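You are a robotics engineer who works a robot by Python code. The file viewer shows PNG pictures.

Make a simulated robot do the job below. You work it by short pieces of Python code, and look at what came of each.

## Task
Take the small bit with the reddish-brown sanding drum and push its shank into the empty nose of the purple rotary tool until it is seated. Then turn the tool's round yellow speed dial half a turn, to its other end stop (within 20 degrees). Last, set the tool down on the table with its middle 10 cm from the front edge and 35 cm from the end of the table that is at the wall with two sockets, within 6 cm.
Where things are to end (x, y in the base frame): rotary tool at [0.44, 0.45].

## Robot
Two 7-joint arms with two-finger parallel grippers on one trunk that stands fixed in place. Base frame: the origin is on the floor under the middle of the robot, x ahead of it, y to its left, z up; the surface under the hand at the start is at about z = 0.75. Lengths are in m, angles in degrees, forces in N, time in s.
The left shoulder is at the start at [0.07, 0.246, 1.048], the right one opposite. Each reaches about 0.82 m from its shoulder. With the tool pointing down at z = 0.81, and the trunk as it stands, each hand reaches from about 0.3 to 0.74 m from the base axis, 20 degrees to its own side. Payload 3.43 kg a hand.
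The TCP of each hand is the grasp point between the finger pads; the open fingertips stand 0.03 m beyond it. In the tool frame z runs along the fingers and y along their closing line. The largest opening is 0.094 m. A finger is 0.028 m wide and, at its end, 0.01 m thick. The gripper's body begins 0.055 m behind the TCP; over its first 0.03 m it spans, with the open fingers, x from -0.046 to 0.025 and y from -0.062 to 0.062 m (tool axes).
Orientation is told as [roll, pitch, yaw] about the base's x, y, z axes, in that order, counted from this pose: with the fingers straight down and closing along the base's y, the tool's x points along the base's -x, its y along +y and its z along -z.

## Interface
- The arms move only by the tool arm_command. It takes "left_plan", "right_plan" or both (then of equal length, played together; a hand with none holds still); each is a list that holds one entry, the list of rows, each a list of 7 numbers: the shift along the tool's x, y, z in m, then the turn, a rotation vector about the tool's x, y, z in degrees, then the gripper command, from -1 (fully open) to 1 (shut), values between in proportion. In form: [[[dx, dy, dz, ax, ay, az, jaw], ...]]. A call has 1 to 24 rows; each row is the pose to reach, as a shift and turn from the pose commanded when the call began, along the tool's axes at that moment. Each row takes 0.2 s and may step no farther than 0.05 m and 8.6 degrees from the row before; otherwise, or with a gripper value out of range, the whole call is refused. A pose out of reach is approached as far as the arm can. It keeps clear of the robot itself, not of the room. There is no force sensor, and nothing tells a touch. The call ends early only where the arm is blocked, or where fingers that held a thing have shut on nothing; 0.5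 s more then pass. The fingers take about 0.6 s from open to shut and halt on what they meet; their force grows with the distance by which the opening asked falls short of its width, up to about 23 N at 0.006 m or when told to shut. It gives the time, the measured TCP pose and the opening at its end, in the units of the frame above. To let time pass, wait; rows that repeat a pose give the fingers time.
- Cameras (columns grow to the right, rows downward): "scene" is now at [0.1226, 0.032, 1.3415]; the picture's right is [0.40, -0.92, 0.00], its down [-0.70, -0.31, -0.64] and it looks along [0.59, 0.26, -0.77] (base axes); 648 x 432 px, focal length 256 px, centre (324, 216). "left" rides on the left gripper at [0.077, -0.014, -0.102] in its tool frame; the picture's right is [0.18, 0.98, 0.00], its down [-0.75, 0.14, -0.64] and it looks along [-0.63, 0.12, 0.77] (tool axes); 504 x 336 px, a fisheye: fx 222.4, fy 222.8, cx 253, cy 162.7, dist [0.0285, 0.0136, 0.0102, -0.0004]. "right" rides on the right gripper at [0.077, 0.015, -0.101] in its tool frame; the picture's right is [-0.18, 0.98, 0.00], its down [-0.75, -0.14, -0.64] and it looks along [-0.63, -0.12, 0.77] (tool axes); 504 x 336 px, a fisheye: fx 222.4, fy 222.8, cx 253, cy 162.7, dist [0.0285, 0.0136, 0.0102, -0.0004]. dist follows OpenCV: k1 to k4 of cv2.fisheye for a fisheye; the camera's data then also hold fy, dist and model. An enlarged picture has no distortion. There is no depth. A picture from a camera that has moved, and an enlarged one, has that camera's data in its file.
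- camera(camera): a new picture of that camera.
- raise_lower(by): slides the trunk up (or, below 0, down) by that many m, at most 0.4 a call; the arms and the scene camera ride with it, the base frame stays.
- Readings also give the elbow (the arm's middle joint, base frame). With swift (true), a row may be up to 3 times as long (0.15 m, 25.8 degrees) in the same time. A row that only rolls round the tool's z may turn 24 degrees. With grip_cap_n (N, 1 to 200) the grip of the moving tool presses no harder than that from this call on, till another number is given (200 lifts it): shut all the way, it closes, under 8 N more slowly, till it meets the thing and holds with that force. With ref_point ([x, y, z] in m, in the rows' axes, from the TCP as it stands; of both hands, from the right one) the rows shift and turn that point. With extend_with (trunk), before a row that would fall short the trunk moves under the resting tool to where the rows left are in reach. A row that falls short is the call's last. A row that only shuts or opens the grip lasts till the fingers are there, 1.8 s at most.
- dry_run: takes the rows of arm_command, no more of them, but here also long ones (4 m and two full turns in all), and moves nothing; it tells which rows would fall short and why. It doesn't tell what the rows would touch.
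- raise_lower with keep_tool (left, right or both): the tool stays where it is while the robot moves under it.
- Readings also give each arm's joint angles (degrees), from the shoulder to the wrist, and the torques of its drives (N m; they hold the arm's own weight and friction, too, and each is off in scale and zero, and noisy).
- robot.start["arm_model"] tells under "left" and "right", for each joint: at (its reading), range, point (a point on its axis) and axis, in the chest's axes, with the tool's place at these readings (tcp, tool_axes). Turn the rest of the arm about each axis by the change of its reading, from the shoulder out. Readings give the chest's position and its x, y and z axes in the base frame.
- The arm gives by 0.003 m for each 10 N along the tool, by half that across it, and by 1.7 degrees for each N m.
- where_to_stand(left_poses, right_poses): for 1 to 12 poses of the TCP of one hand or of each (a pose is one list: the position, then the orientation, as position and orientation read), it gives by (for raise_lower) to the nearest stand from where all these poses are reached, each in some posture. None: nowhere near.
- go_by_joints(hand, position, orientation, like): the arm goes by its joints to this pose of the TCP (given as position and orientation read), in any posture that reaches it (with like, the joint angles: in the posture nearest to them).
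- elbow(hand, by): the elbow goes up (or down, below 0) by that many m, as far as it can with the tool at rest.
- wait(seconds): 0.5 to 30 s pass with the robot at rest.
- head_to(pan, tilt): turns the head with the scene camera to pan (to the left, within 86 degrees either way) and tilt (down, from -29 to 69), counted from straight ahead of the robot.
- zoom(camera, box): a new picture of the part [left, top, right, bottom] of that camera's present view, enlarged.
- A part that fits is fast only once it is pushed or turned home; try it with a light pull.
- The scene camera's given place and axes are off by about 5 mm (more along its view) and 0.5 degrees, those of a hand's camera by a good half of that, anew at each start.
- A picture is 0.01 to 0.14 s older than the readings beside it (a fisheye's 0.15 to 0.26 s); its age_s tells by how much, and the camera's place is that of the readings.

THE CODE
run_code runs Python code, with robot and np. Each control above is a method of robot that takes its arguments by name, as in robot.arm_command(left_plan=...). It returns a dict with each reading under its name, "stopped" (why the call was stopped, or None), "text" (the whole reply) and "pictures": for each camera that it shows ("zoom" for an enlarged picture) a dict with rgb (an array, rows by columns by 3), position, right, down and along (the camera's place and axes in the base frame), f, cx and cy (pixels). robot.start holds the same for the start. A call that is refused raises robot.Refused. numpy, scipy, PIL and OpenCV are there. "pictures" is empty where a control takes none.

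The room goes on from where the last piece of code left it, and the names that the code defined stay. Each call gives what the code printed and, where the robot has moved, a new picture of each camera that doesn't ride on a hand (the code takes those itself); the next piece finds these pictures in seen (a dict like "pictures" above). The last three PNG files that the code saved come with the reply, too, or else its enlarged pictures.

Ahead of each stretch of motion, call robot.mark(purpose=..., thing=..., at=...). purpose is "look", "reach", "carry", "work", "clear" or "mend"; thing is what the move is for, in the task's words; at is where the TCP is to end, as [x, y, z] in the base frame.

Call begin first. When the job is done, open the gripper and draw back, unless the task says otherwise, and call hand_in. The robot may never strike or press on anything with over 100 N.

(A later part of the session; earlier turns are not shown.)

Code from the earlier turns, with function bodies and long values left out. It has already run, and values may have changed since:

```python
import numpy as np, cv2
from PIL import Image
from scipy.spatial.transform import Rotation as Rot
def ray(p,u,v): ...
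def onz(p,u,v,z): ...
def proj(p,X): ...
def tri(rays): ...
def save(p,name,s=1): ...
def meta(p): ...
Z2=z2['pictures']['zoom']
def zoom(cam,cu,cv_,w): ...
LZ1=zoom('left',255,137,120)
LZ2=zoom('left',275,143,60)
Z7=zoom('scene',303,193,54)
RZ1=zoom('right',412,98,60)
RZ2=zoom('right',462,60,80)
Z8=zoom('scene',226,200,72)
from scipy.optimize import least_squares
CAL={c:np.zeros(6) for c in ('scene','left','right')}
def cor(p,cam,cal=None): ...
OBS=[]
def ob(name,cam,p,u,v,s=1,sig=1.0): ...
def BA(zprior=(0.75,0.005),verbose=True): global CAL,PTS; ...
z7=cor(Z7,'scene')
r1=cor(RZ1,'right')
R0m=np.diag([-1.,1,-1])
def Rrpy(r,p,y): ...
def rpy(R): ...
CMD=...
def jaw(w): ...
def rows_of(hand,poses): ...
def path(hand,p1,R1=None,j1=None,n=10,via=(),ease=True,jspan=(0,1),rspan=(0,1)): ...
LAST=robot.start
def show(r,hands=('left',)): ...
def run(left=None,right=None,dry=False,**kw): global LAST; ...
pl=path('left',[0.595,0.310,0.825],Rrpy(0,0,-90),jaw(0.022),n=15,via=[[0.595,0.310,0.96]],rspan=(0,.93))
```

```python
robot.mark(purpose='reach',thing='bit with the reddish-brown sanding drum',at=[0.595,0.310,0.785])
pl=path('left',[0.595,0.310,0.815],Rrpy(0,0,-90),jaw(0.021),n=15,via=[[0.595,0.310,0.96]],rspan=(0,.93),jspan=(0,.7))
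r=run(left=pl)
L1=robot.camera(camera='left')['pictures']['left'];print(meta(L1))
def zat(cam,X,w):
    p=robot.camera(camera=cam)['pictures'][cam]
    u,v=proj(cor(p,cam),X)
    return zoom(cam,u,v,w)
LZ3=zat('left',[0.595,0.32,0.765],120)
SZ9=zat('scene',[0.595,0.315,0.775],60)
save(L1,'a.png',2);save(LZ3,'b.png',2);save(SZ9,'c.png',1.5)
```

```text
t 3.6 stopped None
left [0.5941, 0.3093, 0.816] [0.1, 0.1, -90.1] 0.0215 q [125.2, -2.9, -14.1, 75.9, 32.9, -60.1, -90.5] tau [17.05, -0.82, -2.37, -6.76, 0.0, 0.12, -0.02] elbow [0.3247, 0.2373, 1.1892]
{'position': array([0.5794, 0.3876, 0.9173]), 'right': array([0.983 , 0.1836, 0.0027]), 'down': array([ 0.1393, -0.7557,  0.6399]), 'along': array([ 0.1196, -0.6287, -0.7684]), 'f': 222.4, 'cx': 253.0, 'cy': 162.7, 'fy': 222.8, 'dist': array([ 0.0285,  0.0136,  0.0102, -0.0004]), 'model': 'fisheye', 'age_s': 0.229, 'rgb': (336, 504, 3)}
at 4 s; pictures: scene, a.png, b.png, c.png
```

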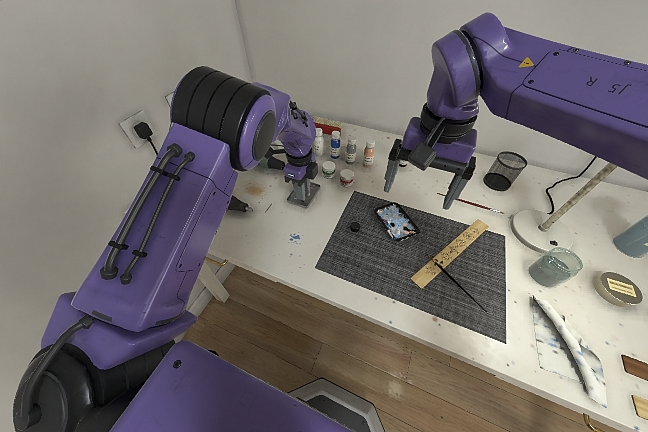

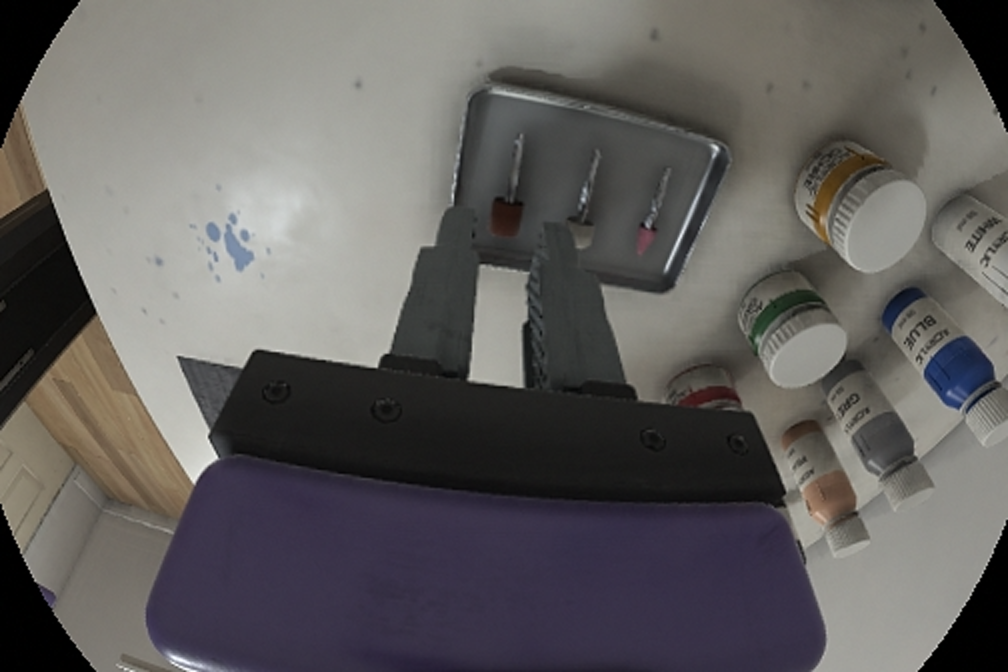

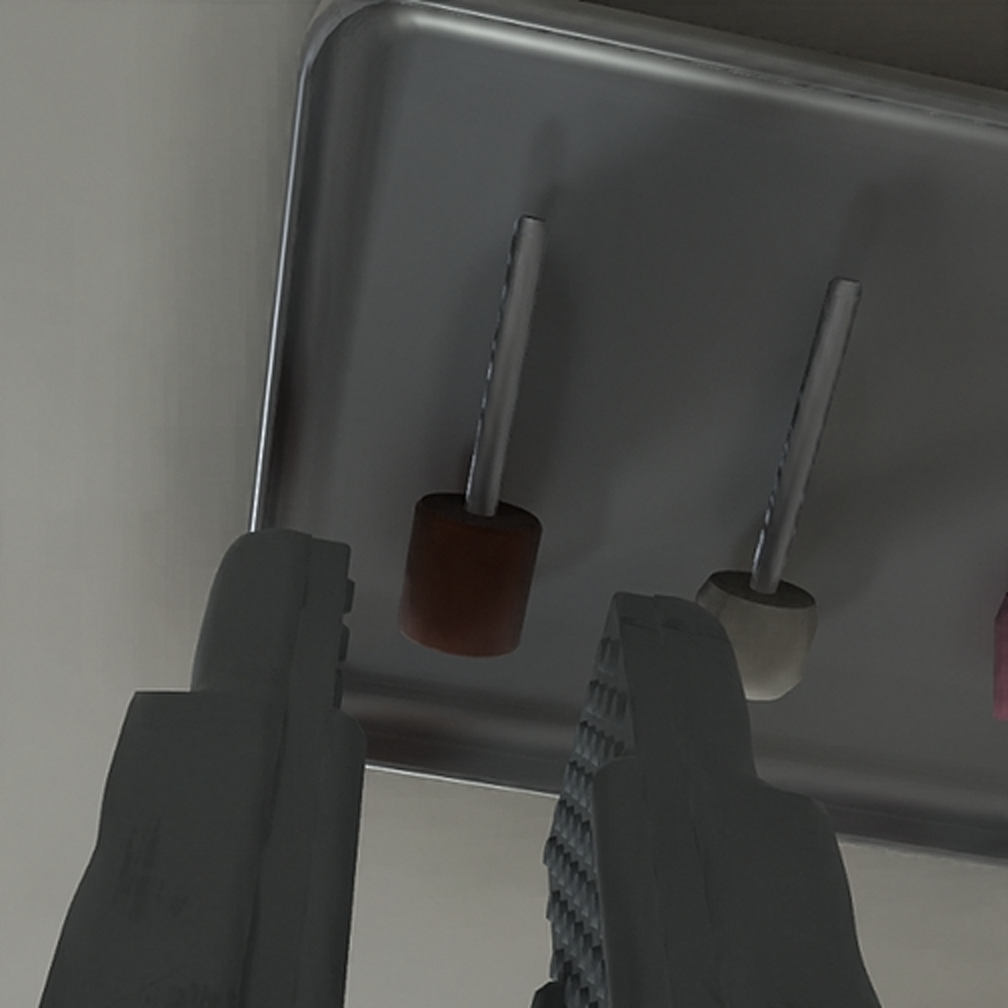

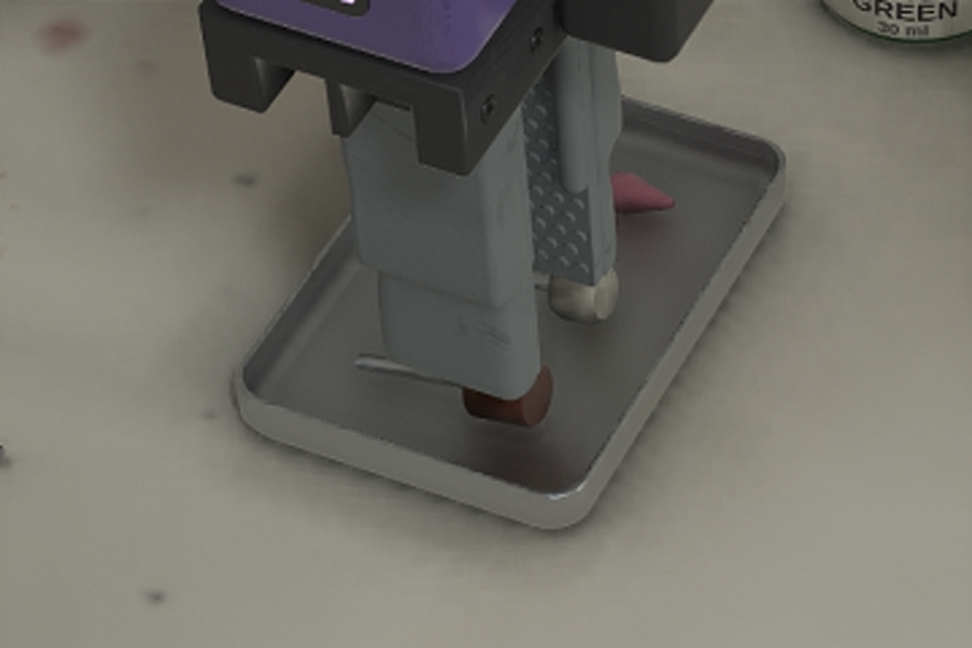

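```python
def blob(p,u,v,rad):
    g=p['rgb'].astype(float).mean(2);g=cv2.GaussianBlur(g,(0,0),1)
    for it in range(3):
        yy,xx=np.mgrid[:g.shape[0],:g.shape[1]];d=np.hypot(xx-u,yy-v)
        ring=(d>rad)&(d<rad*1.3);A=np.c_[xx[ring],yy[ring],np.ones(ring.sum())]
        c=np.linalg.lstsq(A,g[ring],rcond=None)[0]
        w=(c[0]*xx+c[1]*yy+c[2]-g)*(d<=rad);m=w.max();w=np.clip(w-0.4*m,0,None)
        u,v=(w*xx).sum()/w.sum(),(w*yy).sum()/w.sum()
    return u+.5,v+.5,m
def auto(name,cam,X=None,w=50,radm=0.009):
    X=PTS[name] if X is None else X
    p=zat(cam,X,w);q=cor(p,cam);u,v=proj(q,X)
    rad=p['f']*radm/((X-q['position'])@q['along'])
    u2,v2,m=blob(p,u,v,rad);print(name,cam,(round(u,1),round(v,1)),'->',(round(u2,1),round(v2,1)),round(m,1),round(rad,1))
    if m>6: ob(name,cam,p,u2,v2)
    return p
ob('t_f','scene',SZ9,155,597,1.5);ob('t_f','right',RZ2,364,889,2)
ob('shanktip','left',LZ3,531,218,2,1.5)
BA(verbose=False)
for n in ('t_d','t_e','t_f'): auto(n,'left')
BA()
RZ3=zat('right',[0.595,0.315,0.785],50);save(RZ3,'a.png',2)
def pose(r,h): return np.array(r[h+'_position']),Rrpy(*r[h+'_orientation'])
def overlay(p,cam,pts,name,s=2,lines=()):
    im=cv2.resize(p['rgb'],None,fx=s,fy=s,interpolation=cv2.INTER_CUBIC);q=cor(p,cam)
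    for X in pts:
        u,v=proj(q,X)*s;cv2.drawMarker(im,(int(round(u)),int(round(v))),(255,40,40),cv2.MARKER_CROSS,9,1)
    for a,b in lines:
        cv2.line(im,tuple(int(round(t)) for t in proj(q,a)*s),tuple(int(round(t)) for t in proj(q,b)*s),(40,255,40),1,cv2.LINE_AA)
    Image.fromarray(im).save(name)
p_,R_=pose(LAST,'left')
tips=[p_+R_@[sx*.014,sy*.0215/2,.03] for sx in(-1,1) for sy in (-1,1)]
overlay(RZ3,'right',tips,'a.png');overlay(LZ3,'left',tips+[PTS['drumface']],'b.png');overlay(SZ9,'scene',tips,'c.png',1.5)
```

```text
t_d left (np.float64(230.7), np.float64(275.5)) -> (np.float64(227.7), np.float64(262.8)) 24.9 104.0
t_e left (np.float64(227.8), np.float64(269.8)) -> (np.float64(228.5), np.float64(257.8)) 17.7 79.3
t_f left (np.float64(273.5), np.float64(271.7)) -> (np.float64(280.2), np.float64(268.7)) 38.7 102.2
cost 9.283360861803367 table z 0.7481064890340443 0.0020003724234744823
scene [-0.1892 -1.0433 -4.9112] [-0.3025 -0.1455  0.2455]
left [ 1.165   1.1412 -4.0919] [-0.1167  0.0482  0.0433]
right [ 1.1131 -1.1473  5.8232] [-0.0573 -0.0936 -0.1112]
Imark [0.4892 0.5119 0.7912] [0.001  0.0011 0.002 ]
cord [0.4878 0.6274 0.7713] [0.0023 0.0026 0.0037]
dial [0.4895 0.5764 0.7993] [0.0016 0.0016 0.0026]
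drumface [0.5958 0.3064 0.76  ] [0.0017 0.0016 0.0029]
nose [0.4896 0.4275 0.7697] [0.0009 0.0009 0.0021]
pinktip [0.656  0.3059 0.7573] [0.002  0.0017 0.0029]
shanktip [0.5949 0.3456 0.7542] [0.0009 0.0008 0.002 ]
t_a [0.5382 0.4403 0.7481] [0.001 0.001 0.002]
t_b [0.4126 0.4959 0.7481] [0.0008 0.0011 0.002 ]
t_blue [0.6171 0.4469 0.7481] [0.0013 0.0012 0.002 ]
t_c [0.5726 0.5586 0.7481] [0.0012 0.0014 0.002 ]
t_d [0.6357 0.3936 0.7481] [0.0011 0.001  0.002 ]
t_e [0.6896 0.3897 0.7481] [0.0014 0.0011 0.002 ]
t_f [0.5302 0.3545 0.7481] [0.0007 0.0007 0.002 ]
t_red [0.6587 0.4505 0.7481] [0.0015 0.0012 0.002 ]
whiteface [0.6269 0.3073 0.7582] [0.0021 0.0019 0.0033]
big []
at 4 s; pictures: a.png, b.png, c.png
```

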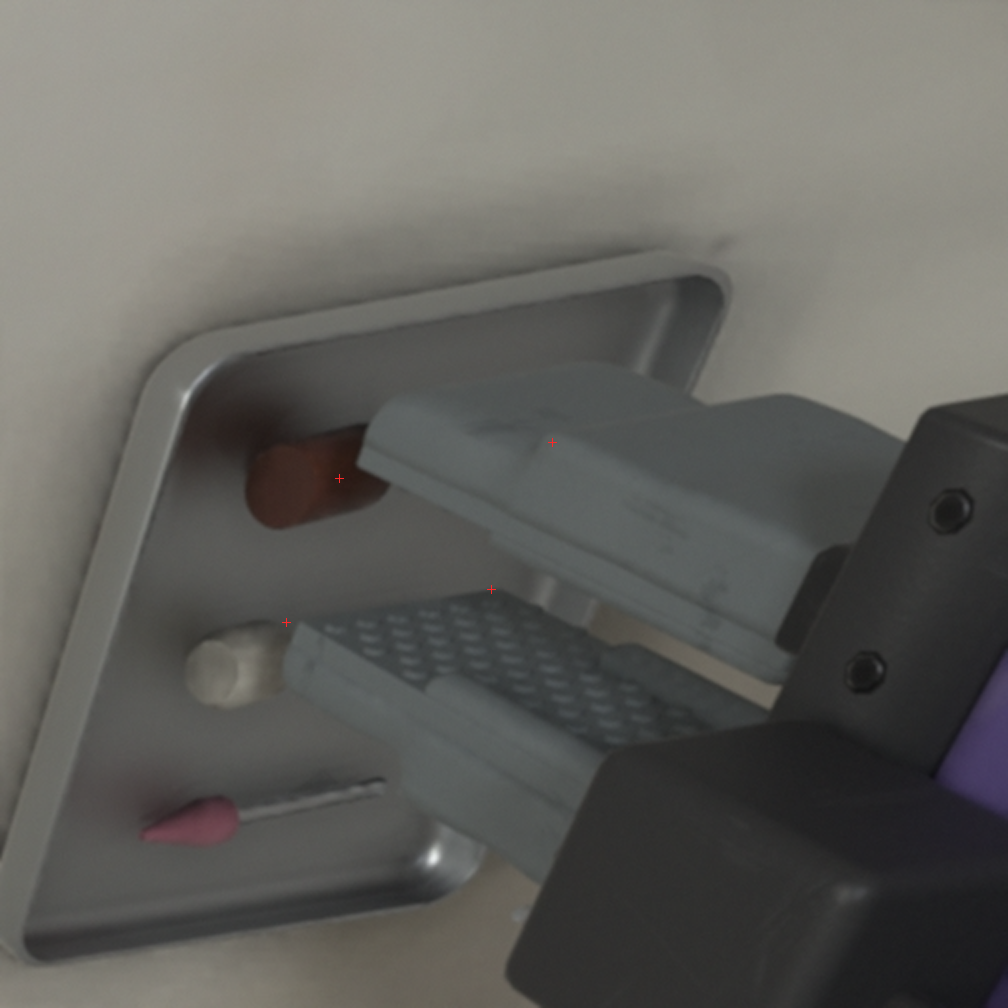

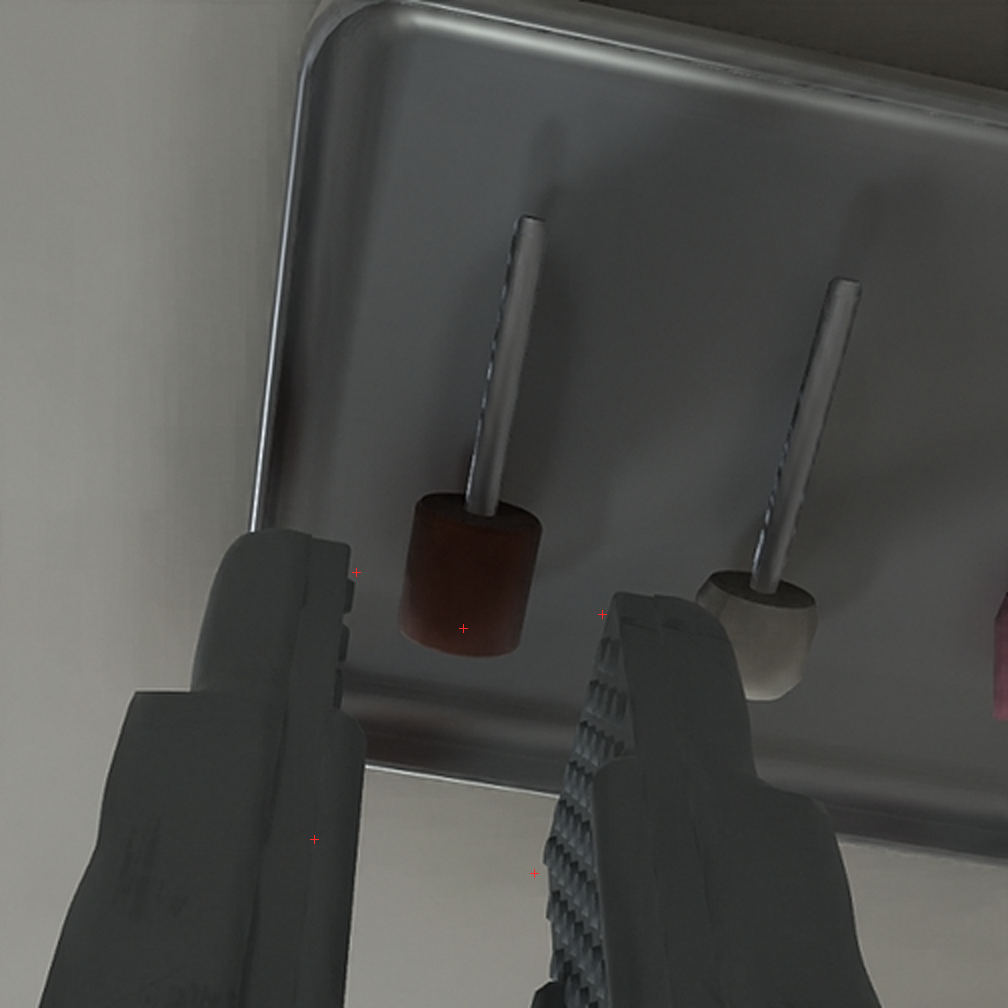

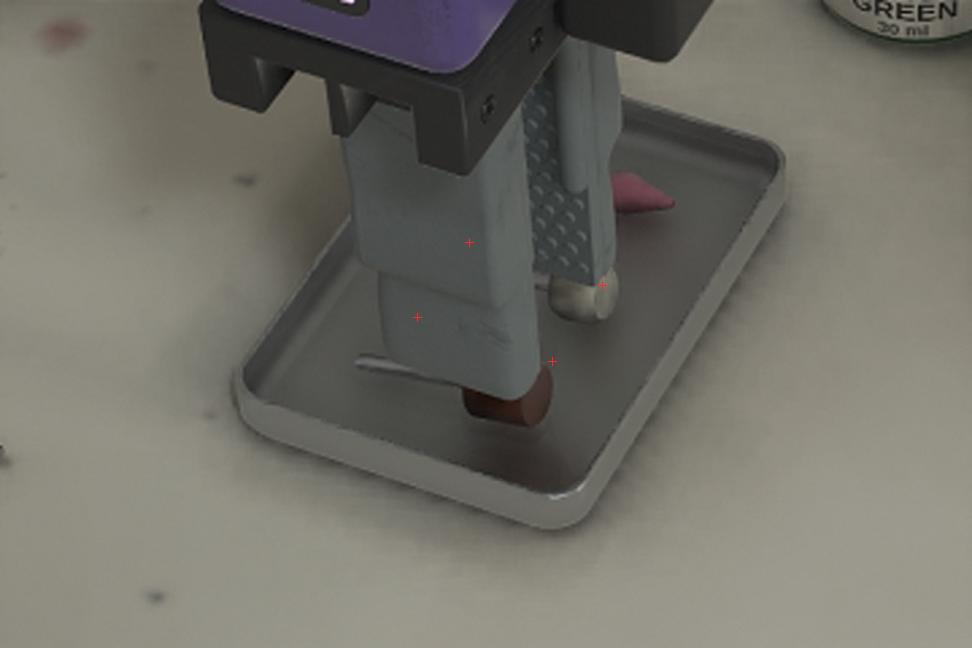

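```python
KNOWN={}
def BA(zprior=(0.75,0.003),verbose=True,only=None):
    global CAL,PTS,ZT
    names=sorted(set(o[0] for o in OBS))
    X0=[KNOWN[n][0] if n in KNOWN else tri([ray(cor(o[2],o[1]),o[3],o[4]) for o in OBS if o[0]==n])[0] for n in names]
    def res(x):
        cal={'scene':x[0:6],'left':x[6:12],'right':x[12:18]};zt=x[18];P=dict(zip(names,x[19:].reshape(-1,3)))
        r=[]
        for n,c,p,u,v,s in OBS:
            sg=np.hypot(s,p['f']*0.0006)
            r+=list((proj(cor(p,c,cal),P[n])-[u,v])/sg)
        r+=list(x[0:3]/[.003,.003,.006])+list(x[3:6]/np.radians(.35))
        for k in (6,12): r+=list(x[k:k+3]/[.0017,.0017,.004])+list(x[k+3:k+6]/np.radians(.2))
        r.append((zt-zprior[0])/zprior[1])
        r+=[(P[n][2]-zt)/1e-4 for n in names if n.startswith('t_')]
        for n in KNOWN: r+=list((P[n]-KNOWN[n][0])/KNOWN[n][1])
        return np.array(r)
    x0=np.r_[CAL['scene'],CAL['left'],CAL['right'],.75,np.ravel(X0)]
    s=least_squares(res,x0,x_scale=1e-3)
    x=s.x;CAL={'scene':x[0:6],'left':x[6:12],'right':x[12:18]};PTS=dict(zip(names,x[19:].reshape(-1,3)));ZT=x[18]
    sd=np.sqrt(np.diag(np.linalg.inv(s.jac.T@s.jac)))
    if verbose:
        print('cost',s.cost,'table z',x[18],sd[18])
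        for c in CAL: print(c,CAL[c][:3]*1e3,np.degrees(CAL[c][3:]))
        for i,n in enumerate(names):
            if (only is None and not n.startswith('t_')) or (only and n in only): print(n,PTS[n],sd[19+3*i:22+3*i],(PTS[n]-KNOWN[n][0]) if n in KNOWN else '')
        r=s.fun[:2*len(OBS)].reshape(-1,2)
        print('big',[(o[0],o[1],np.round(q,1)) for o,q in zip(OBS,r) if np.abs(q).max()>2])
g=.0215/2+.001
for n,sx,sy in (('fA',1,1),('fB',1,-1),('fC',-1,1),('fD',-1,-1)): KNOWN[n]=(p_+R_@[sx*.0138,sy*g,.03],0.0008)
ob('fA','left',LZ3,619,593,2,2);ob('fA','right',RZ3,497,591,2,2);ob('fB','left',LZ3,351,545,2,2)
ob('fC','right',RZ3,298,622,2,2);ob('fC','scene',SZ9,595,286,1.5,2);ob('fD','right',RZ3,358,463,2,2)
ob('drumface','right',RZ3,279,487,2,2)
BA()
a=PTS['shanktip']-PTS['drumface'];print(a,np.linalg.norm(a),np.degrees(np.arctan2(a[2],a[1])))
l3=cor(LZ3,'left')
print('rim',onz(l3,300/2,100/2,.761),onz(l3,257/2,500/2,.761),onz(l3,450/2,778/2,.761),'drum root',onz(l3,481/2,512/2,.758),'white edge',onz(l3,698/2,600/2,.757))
```

```text
cost 11.724939035689838 table z 0.7489227748877032 0.0007774697017390216
scene [ 0.2095 -1.734  -5.0662] [-0.3456 -0.0976  0.3849]
left [ 1.3427  2.9173 -3.4946] [-0.017  -0.134   0.1198]
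right [ 0.3231 -0.8222  7.2102] [ 0.0498 -0.0599  0.0082]
Imark [0.4903 0.511  0.7917] [0.0007 0.0008 0.0009] 
cord [0.4889 0.6262 0.7722] [0.0022 0.0023 0.0032] 
dial [0.4907 0.5754 0.7999] [0.0015 0.0012 0.0019] 
drumface [0.5956 0.3049 0.7612] [0.0012 0.0013 0.0019] 
fA [0.6061 0.3235 0.7859] [0.0005 0.0005 0.0006] [ 0.0001  0.0004 -0.0002]
fB [0.5827 0.3237 0.7858] [0.0005 0.0006 0.0008] [ 0.0002  0.0005 -0.0002]
fC [0.6055 0.2958 0.7859] [0.0006 0.0006 0.0007] [-0.0004  0.0003 -0.0001]
fD [0.582  0.296  0.7862] [0.0006 0.0006 0.0007] [-0.0003  0.0005  0.0002]
nose [0.4905 0.4266 0.7702] [0.0007 0.0007 0.001 ] 
pinktip [0.6558 0.3043 0.7582] [0.0016 0.0015 0.0022] 
shanktip [0.595  0.3441 0.7551] [0.0005 0.0005 0.0009] 
whiteface [0.6269 0.3059 0.759 ] [0.0019 0.0018 0.0026] 
big []
[-0.0006  0.0392 -0.0061] 0.0397269419654216 -8.88285618134412
rim [0.5732 0.3514 0.761 ] [0.5733 0.3152 0.761 ] [0.5976 0.2869 0.761 ] drum root [0.5955 0.3166 0.758 ] white edge [0.6198 0.3107 0.757 ]
at 4 s; pictures: none, as the robot has not moved
```

```python
robot.mark(purpose='reach',thing='bit with the reddish-brown sanding drum',at=[0.596,0.3095,0.7843])
r=run(left=path('left',[0.5967,0.3097,0.7843],n=4))
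LZ4=zat('left',[0.595,0.32,0.76],130);SZ10=zat('scene',[0.595,0.315,0.765],60);RZ4=zat('right',[0.595,0.315,0.765],50)
save(LZ4,'a.png',2);save(SZ10,'b.png',1.5);save(RZ4,'c.png',2)
```

```text
t 5.2 stopped None
left [0.5962, 0.3075, 0.7845] [0.0, 0.1, -90.1] 0.0215 q [120.9, -2.5, -13.5, 73.8, 32.2, -57.4, -90.9] tau [17.82, 0.37, -2.02, -6.63, -0.01, 0.15, -0.11] elbow [0.3316, 0.2422, 1.1732]
at 5 s; pictures: scene, a.png, b.png, c.png
```

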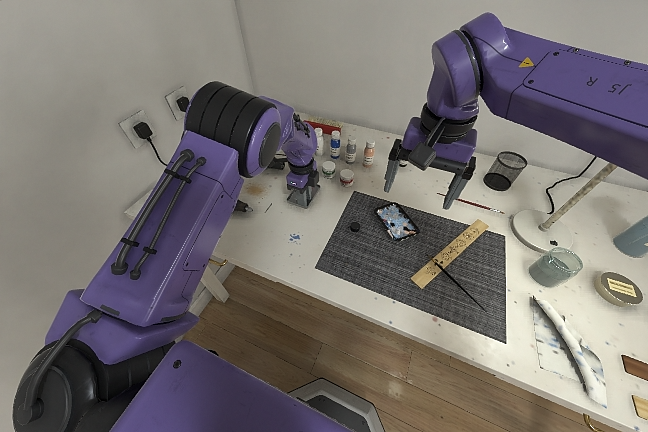

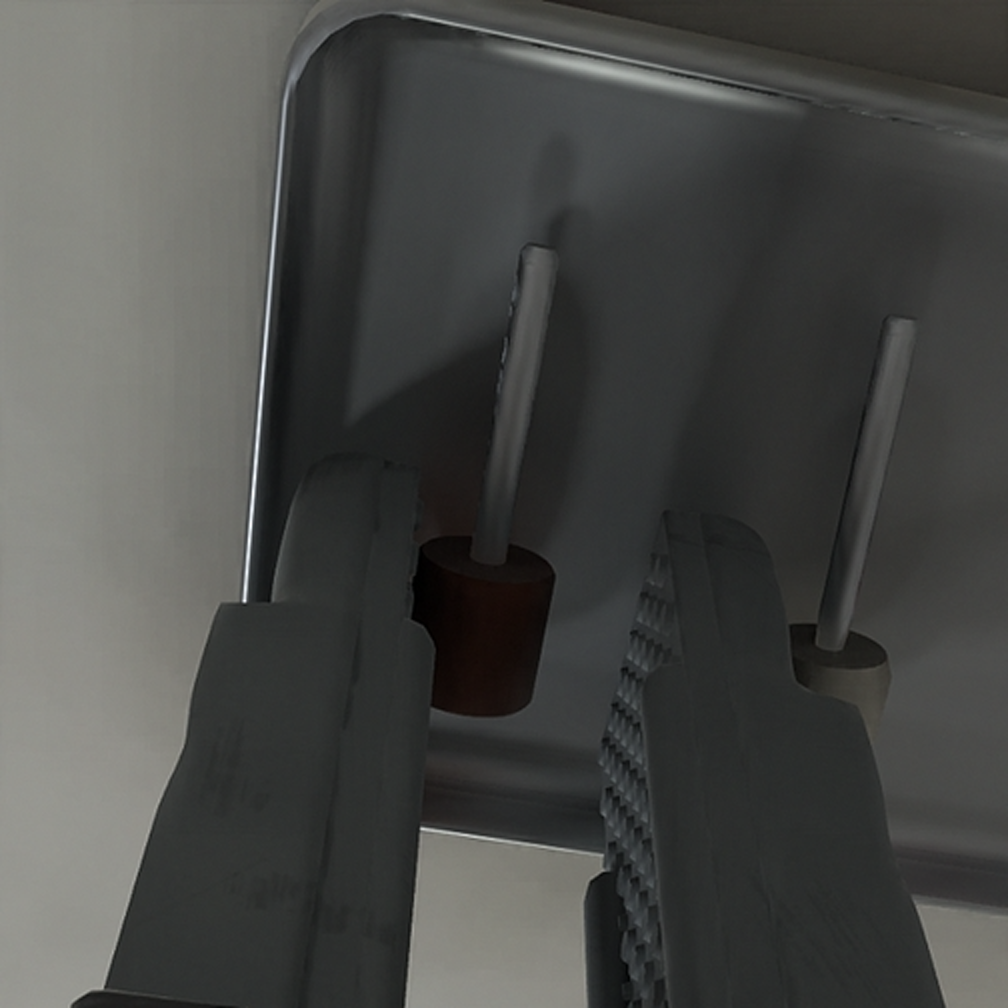

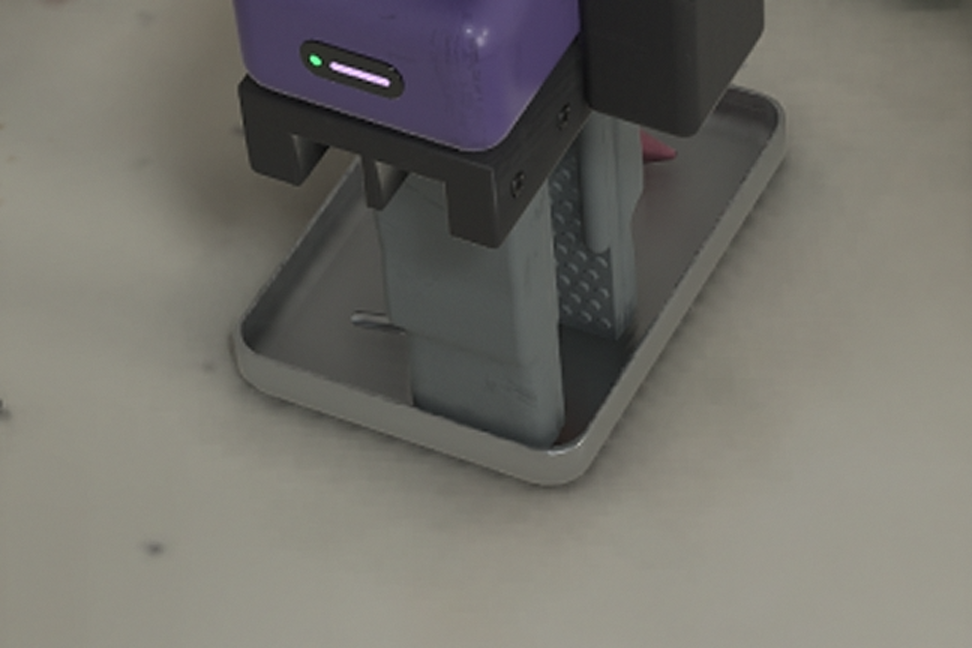

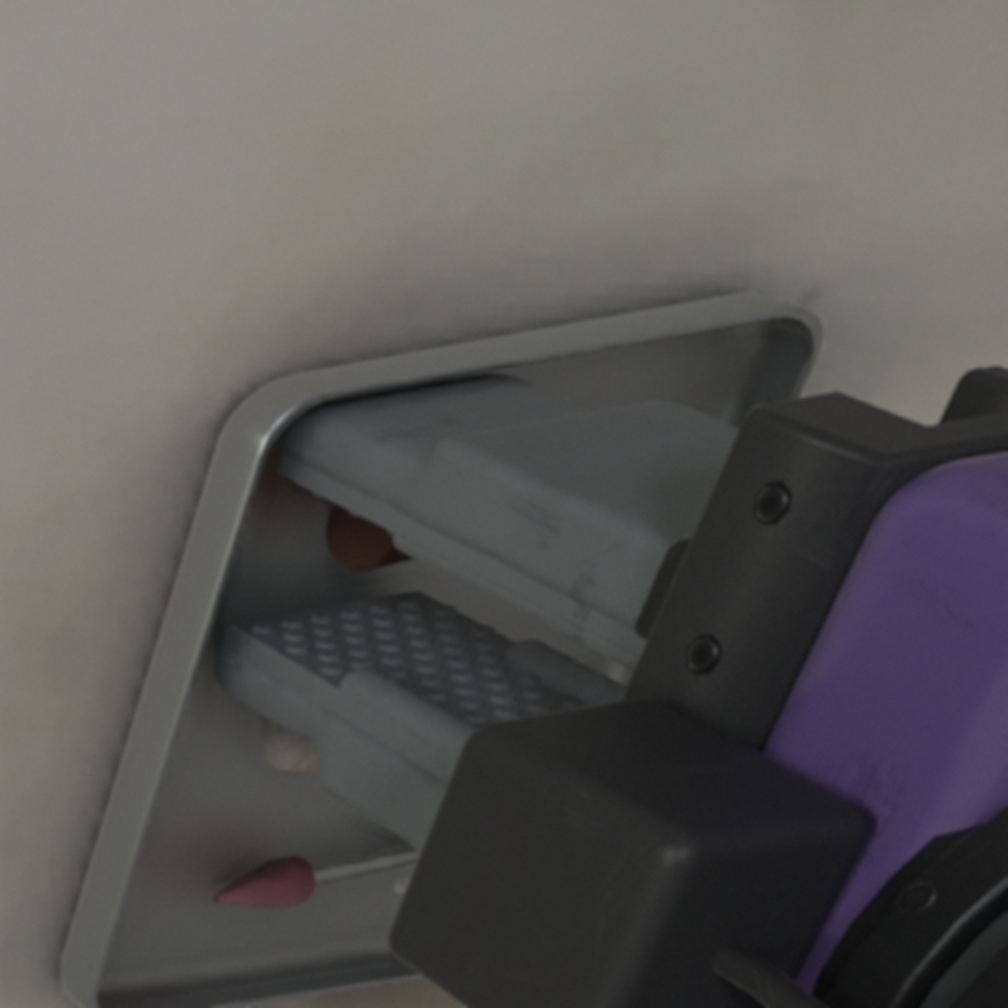

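```python
l4=cor(LZ4,'left')
print('tip',onz(l4,540/2,247/2,.7551),'root',onz(l4,489/2,558/2,.759),'rim',onz(l4,283/2,120/2,.761),onz(l4,246/2,580/2,.761))
print('tip by scene',onz(cor(SZ10,'scene'),352/1.5,319/1.5,.7551))
print('fC',tri([ray(cor(SZ10,'scene'),617/1.5,338/1.5),ray(cor(RZ4,'right'),240/2,624/2)]))
print('fC before',tri([ray(cor(SZ9,'scene'),595/1.5,286/1.5),ray(cor(RZ3,'right'),298/2,622/2)]))
print(onz(cor(RZ4,'right'),240/2,624/2,.7545),onz(cor(RZ4,'right'),417/2,592/2,.7545),onz(cor(RZ4,'right'),279/2,474/2,.7545))
print('by left cam',onz(l4,667/2,511/2,.7545),onz(l4,418/2,469/2,.7545))
print(meta(LZ4))
```

```text
tip [0.5938 0.3433 0.7551] root [0.594  0.3162 0.759 ] rim [0.5724 0.3509 0.761 ] [0.5723 0.311  0.761 ]
tip by scene [0.5928 0.3439 0.7551]
fC (array([0.6076, 0.2937, 0.7568]), [np.float64(0.0004244895744876252), np.float64(0.00042448957448757747)])
fC before (array([0.6054, 0.2959, 0.7857]), [np.float64(0.0003752699636924595), np.float64(0.00037526996369234285)])
[0.6091 0.2958 0.7545] [0.6089 0.3214 0.7545] [0.5857 0.2944 0.7545]
by left cam [0.6099 0.3216 0.7545] [0.5865 0.3216 0.7545]
{'position': array([0.5835, 0.3861, 0.8866]), 'right': array([0.9832, 0.1823, 0.0012]), 'down': array([ 0.1392, -0.7552,  0.6406]), 'along': array([ 0.1178, -0.6297, -0.7679]), 'f': 794.2, 'cx': 264.0, 'cy': 443.7, 'age_s': 0.209, 'rgb': (504, 504, 3)}
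at 5 s; pictures: none, as the robot has not moved
```

```python
robot.mark(purpose='reach',thing='bit with the reddish-brown sanding drum',at=[0.5945,0.3095,0.7843])
p0,Rc,j0=CMD['left'];p1=p0+[-0.0024,-0.0005,-0.0003]
r=run(left=[(p1,Rc,j0),(p1,Rc,1.0)])
print(r['text'])
LZ5=zat('left',[0.595,0.32,0.76],130);RZ5=zat('right',[0.595,0.315,0.765],50)
save(LZ5,'a.png',2);save(RZ5,'c.png',2);print(meta(LZ5))
```

```text
t 5.8 stopped None
left [0.5955, 0.3076, 0.785] [0.1, 0.1, -90.1] 0.011 q [121.4, -2.6, -13.4, 74.7, 32.1, -56.8, -91.2] tau [18.16, -0.58, -2.16, -6.37, 0.04, -0.05, -0.02] elbow [0.3322, 0.2394, 1.1753]
clock: 5.8
left_position: [0.5955, 0.3076, 0.785]
left_orientation: [0.1, 0.1, -90.1]
left_opening: 0.011
left_joint angles: [121.4, -2.6, -13.4, 74.7, 32.1, -56.8, -91.2]
left_joint torques: [18.16, -0.58, -2.16, -6.37, 0.04, -0.05, -0.02]
left_elbow: [0.3322, 0.2394, 1.1753]
right_position: [0.4878, 0.0101, 1.0375]
right_orientation: [0.1, 0.0, 0.0]
right_opening: 0.0942
right_joint angles: [127.1, 10.6, 71.8, 78.1, 93.1, 108.0, -153.4]
right_joint torques: [16.73, 2.1, 6.87, -4.88, -0.07, 0.01, 0.03]
right_elbow: [0.3104, -0.2723, 1.2159]
left joints allow a turn about the tool's z of: [130.0, -270.0]
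trunk travel left (down, up): [-0.628, 0.212]
chest position: [-0.0006, 0.0011, 1.0475]
chest axes: [[1.0, -0.0001, 0.0], [0.0001, 1.0, 0.0], [0.0, 0.0, 1.0]]
head pan, tilt: [23.7, 50.2]
{'position': array([0.5814, 0.3858, 0.8877]), 'right': array([0.9833, 0.1821, 0.0022]), 'down': array([ 0.1386, -0.7557,  0.6401]), 'along': array([ 0.1182, -0.6291, -0.7684]), 'f': 792.8, 'cx': 251.8, 'cy': 444.8, 'age_s': 0.211, 'rgb': (504, 504, 3)}
at 6 s; pictures: scene, a.png, c.png
```

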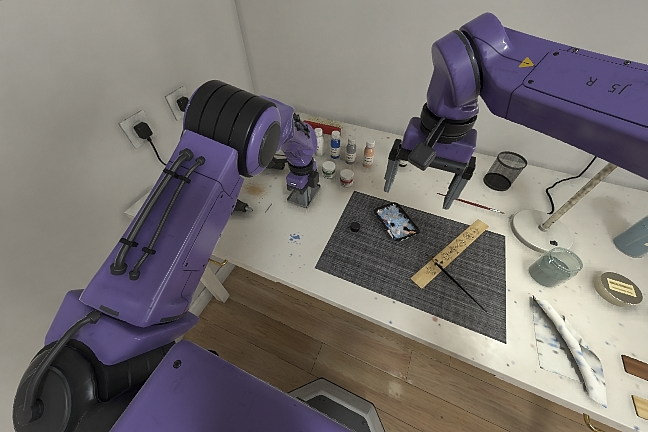

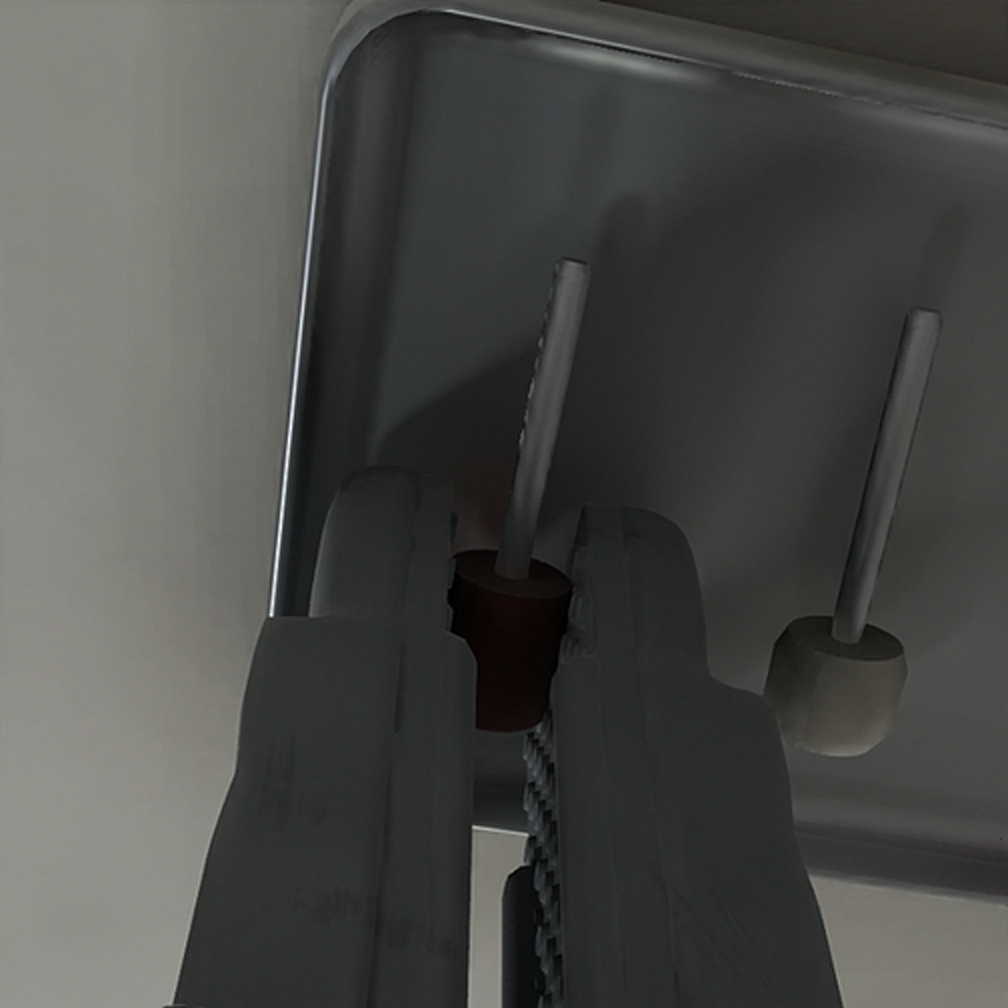

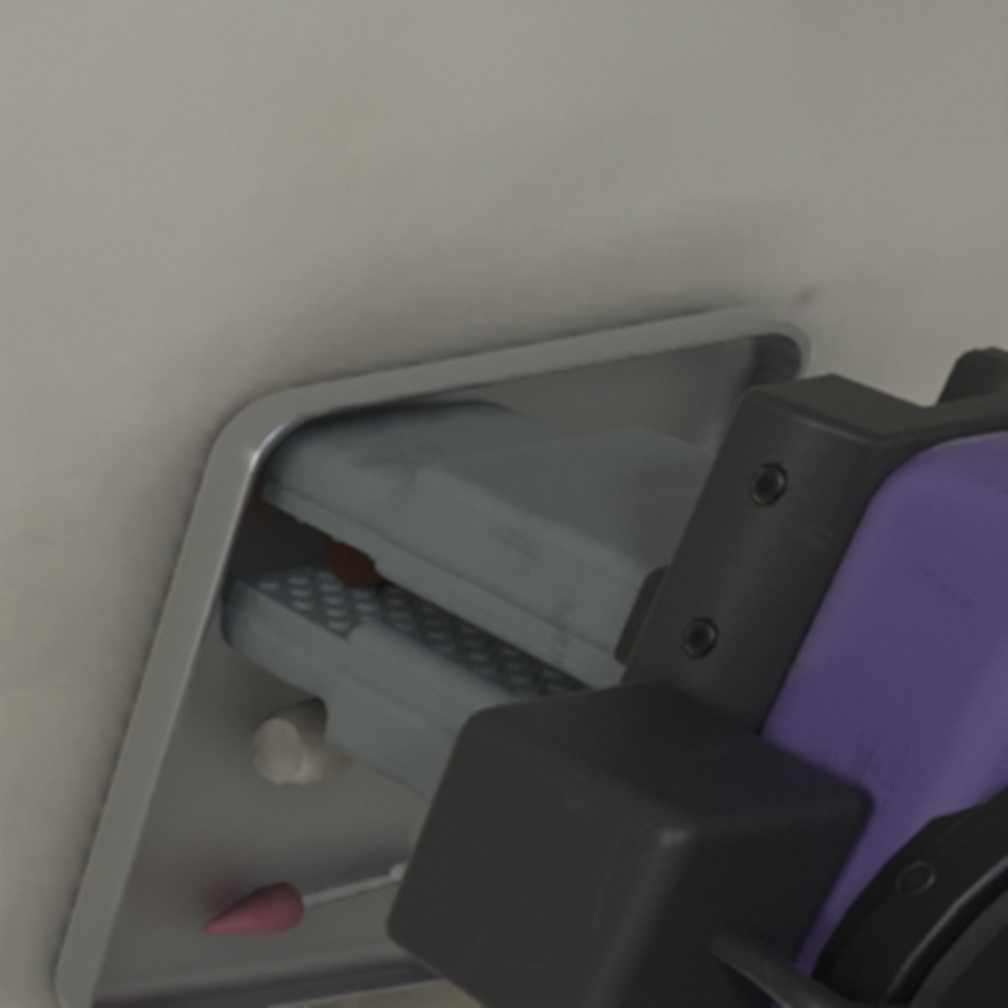

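```python
TIP=np.array([0.0357,0,0.030])
Rins=Rot.from_euler('z',0.4,degrees=True).as_matrix()@Rot.from_euler('x',9,degrees=True).as_matrix()@Rrpy(0,0,-90)
nose=PTS['nose'].copy()
p1=nose+[0,-0.008,0.0005]-Rins@TIP;print(p1)
p0=CMD['left'][0]
pl=path('left',p1,Rins,n=12,via=[p0+[0,0,.045],p0+[-0.01,0.005,.055],p1+[0,-0.02,.03]],rspan=(.2,.9))
for p,R,j in pl: print(p+R@TIP)
robot.mark(purpose='carry',thing='bit with the reddish-brown sanding drum',at=list(map(float,p1)))
r=run(left=pl)
X=nose+[0,-0.005,0]
LZ6=zat('left',X,150);SZ11=zat('scene',X,54);RZ6=zat('right',X,50)
save(LZ6,'a.png',2);save(SZ11,'b.png',2);save(RZ6,'c.png',2);print(meta(LZ6))
```

```text
[0.4908 0.3787 0.7948]
[0.5941 0.345  0.7627]
[0.593  0.3456 0.7727]
[0.5898 0.3473 0.7825]
[0.5833 0.351  0.7908]
[0.5727 0.357  0.7965]
[0.5581 0.3653 0.7991]
[0.5409 0.3756 0.7986]
[0.5234 0.3868 0.7953]
[0.5082 0.3977 0.7899]
[0.4975 0.4071 0.7834]
[0.4919 0.4142 0.7767]
[0.4905 0.4186 0.7707]
t 8.8 stopped None
left [0.4891, 0.3792, 0.793] [-0.1, 8.9, -89.8] 0.011 q [134.2, -4.3, -19.6, 102.5, 24.8, -38.9, -102.9] tau [14.17, -0.65, -3.15, -5.49, -0.17, 0.17, -0.1] elbow [0.2975, 0.2331, 1.2297]
{'position': array([0.4764, 0.4389, 0.906 ]), 'right': array([0.9822, 0.1861, 0.0255]), 'down': array([ 0.1465, -0.8441,  0.5157]), 'along': array([ 0.1175, -0.5028, -0.8564]), 'f': 628.8, 'cx': 215.5, 'cy': 551.1, 'age_s': 0.217, 'rgb': (504, 504, 3)}
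at 9 s; pictures: scene, a.png, b.png, c.png
```

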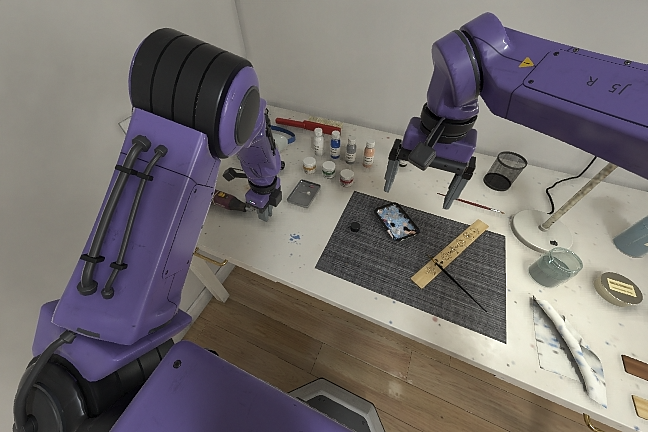

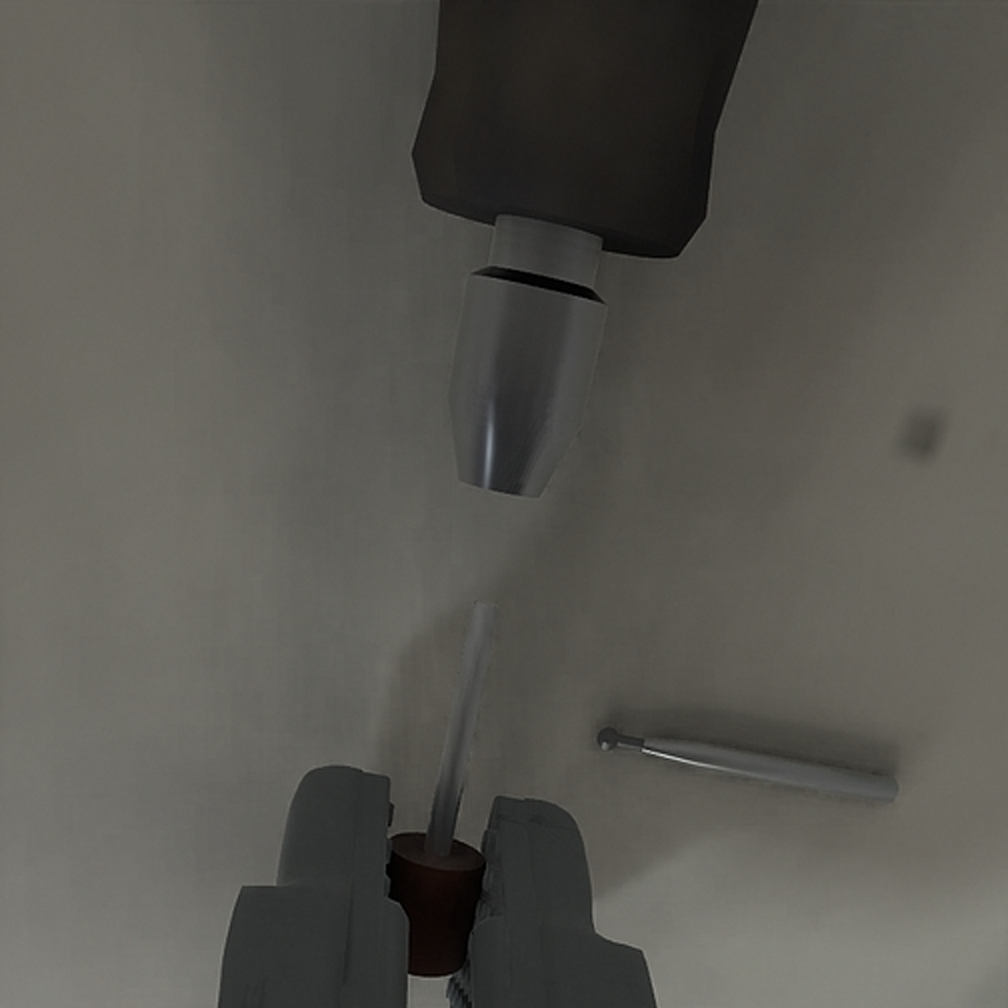

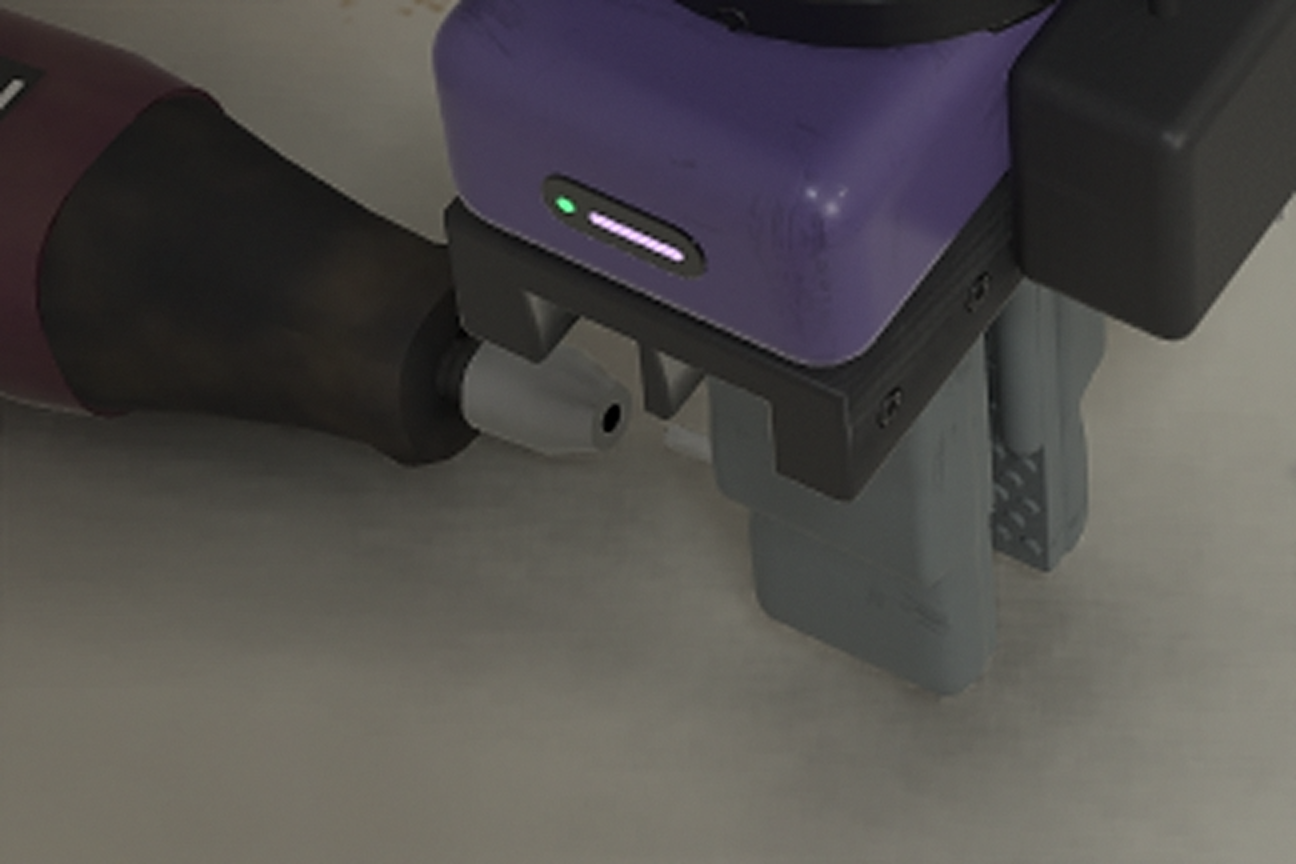

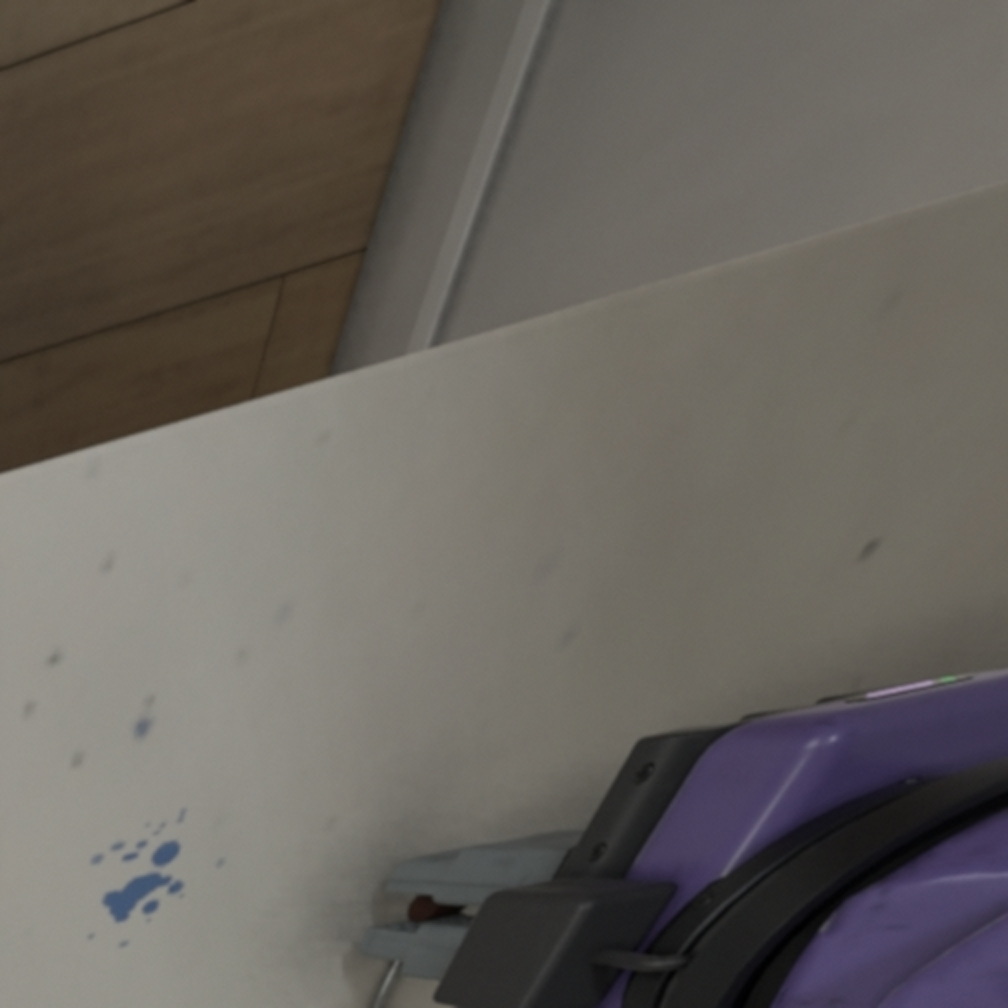

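```python
LZ7=zat('left',nose+[0,-0.008,0],70);SZ12=zat('scene',nose+[0,-0.005,0],18)
def enh(p,name,s=2):
    im=p['rgb'].astype(float);lo,hi=np.percentile(im,[0.5,99.7]);im=np.clip((im-lo)/(hi-lo)*255,0,255).astype(np.uint8);save(im,name,s)
enh(LZ7,'a.png');enh(SZ12,'b.png',1.5)
l6=cor(LZ6,'left');s11=cor(SZ11,'scene')
N=tri([ray(l6,250,244.5),ray(s11,305.5,209)]);T=tri([ray(l6,243,301),ray(s11,336.5,220)])
print(N,T,N[0]-T[0])
print('root',onz(l6,438/2,851/2,T[0][2]),'tip',onz(l6,243,301,T[0][2]),'nose',onz(l6,250,244.5,N[0][2]),'nut back',onz(l6,539/2,290/2,N[0][2]),'flange',onz(l6,559/2,186/2,N[0][2]))
```

```text
(array([0.4908, 0.4277, 0.7685]), [np.float64(0.00042710505783612564), np.float64(0.00042710505783602514)]) (array([0.4908, 0.4175, 0.7697]), [np.float64(0.00041505738777878584), np.float64(0.0004150573877789672)]) [-0.      0.0102 -0.0011]
root [0.4912 0.3894 0.7697] tip [0.4911 0.4172 0.7697] nose [0.4904 0.428  0.7685] nut back [0.4905 0.4453 0.7685] flange [0.4904 0.4535 0.7685]
at 9 s; pictures: a.png, b.png
```

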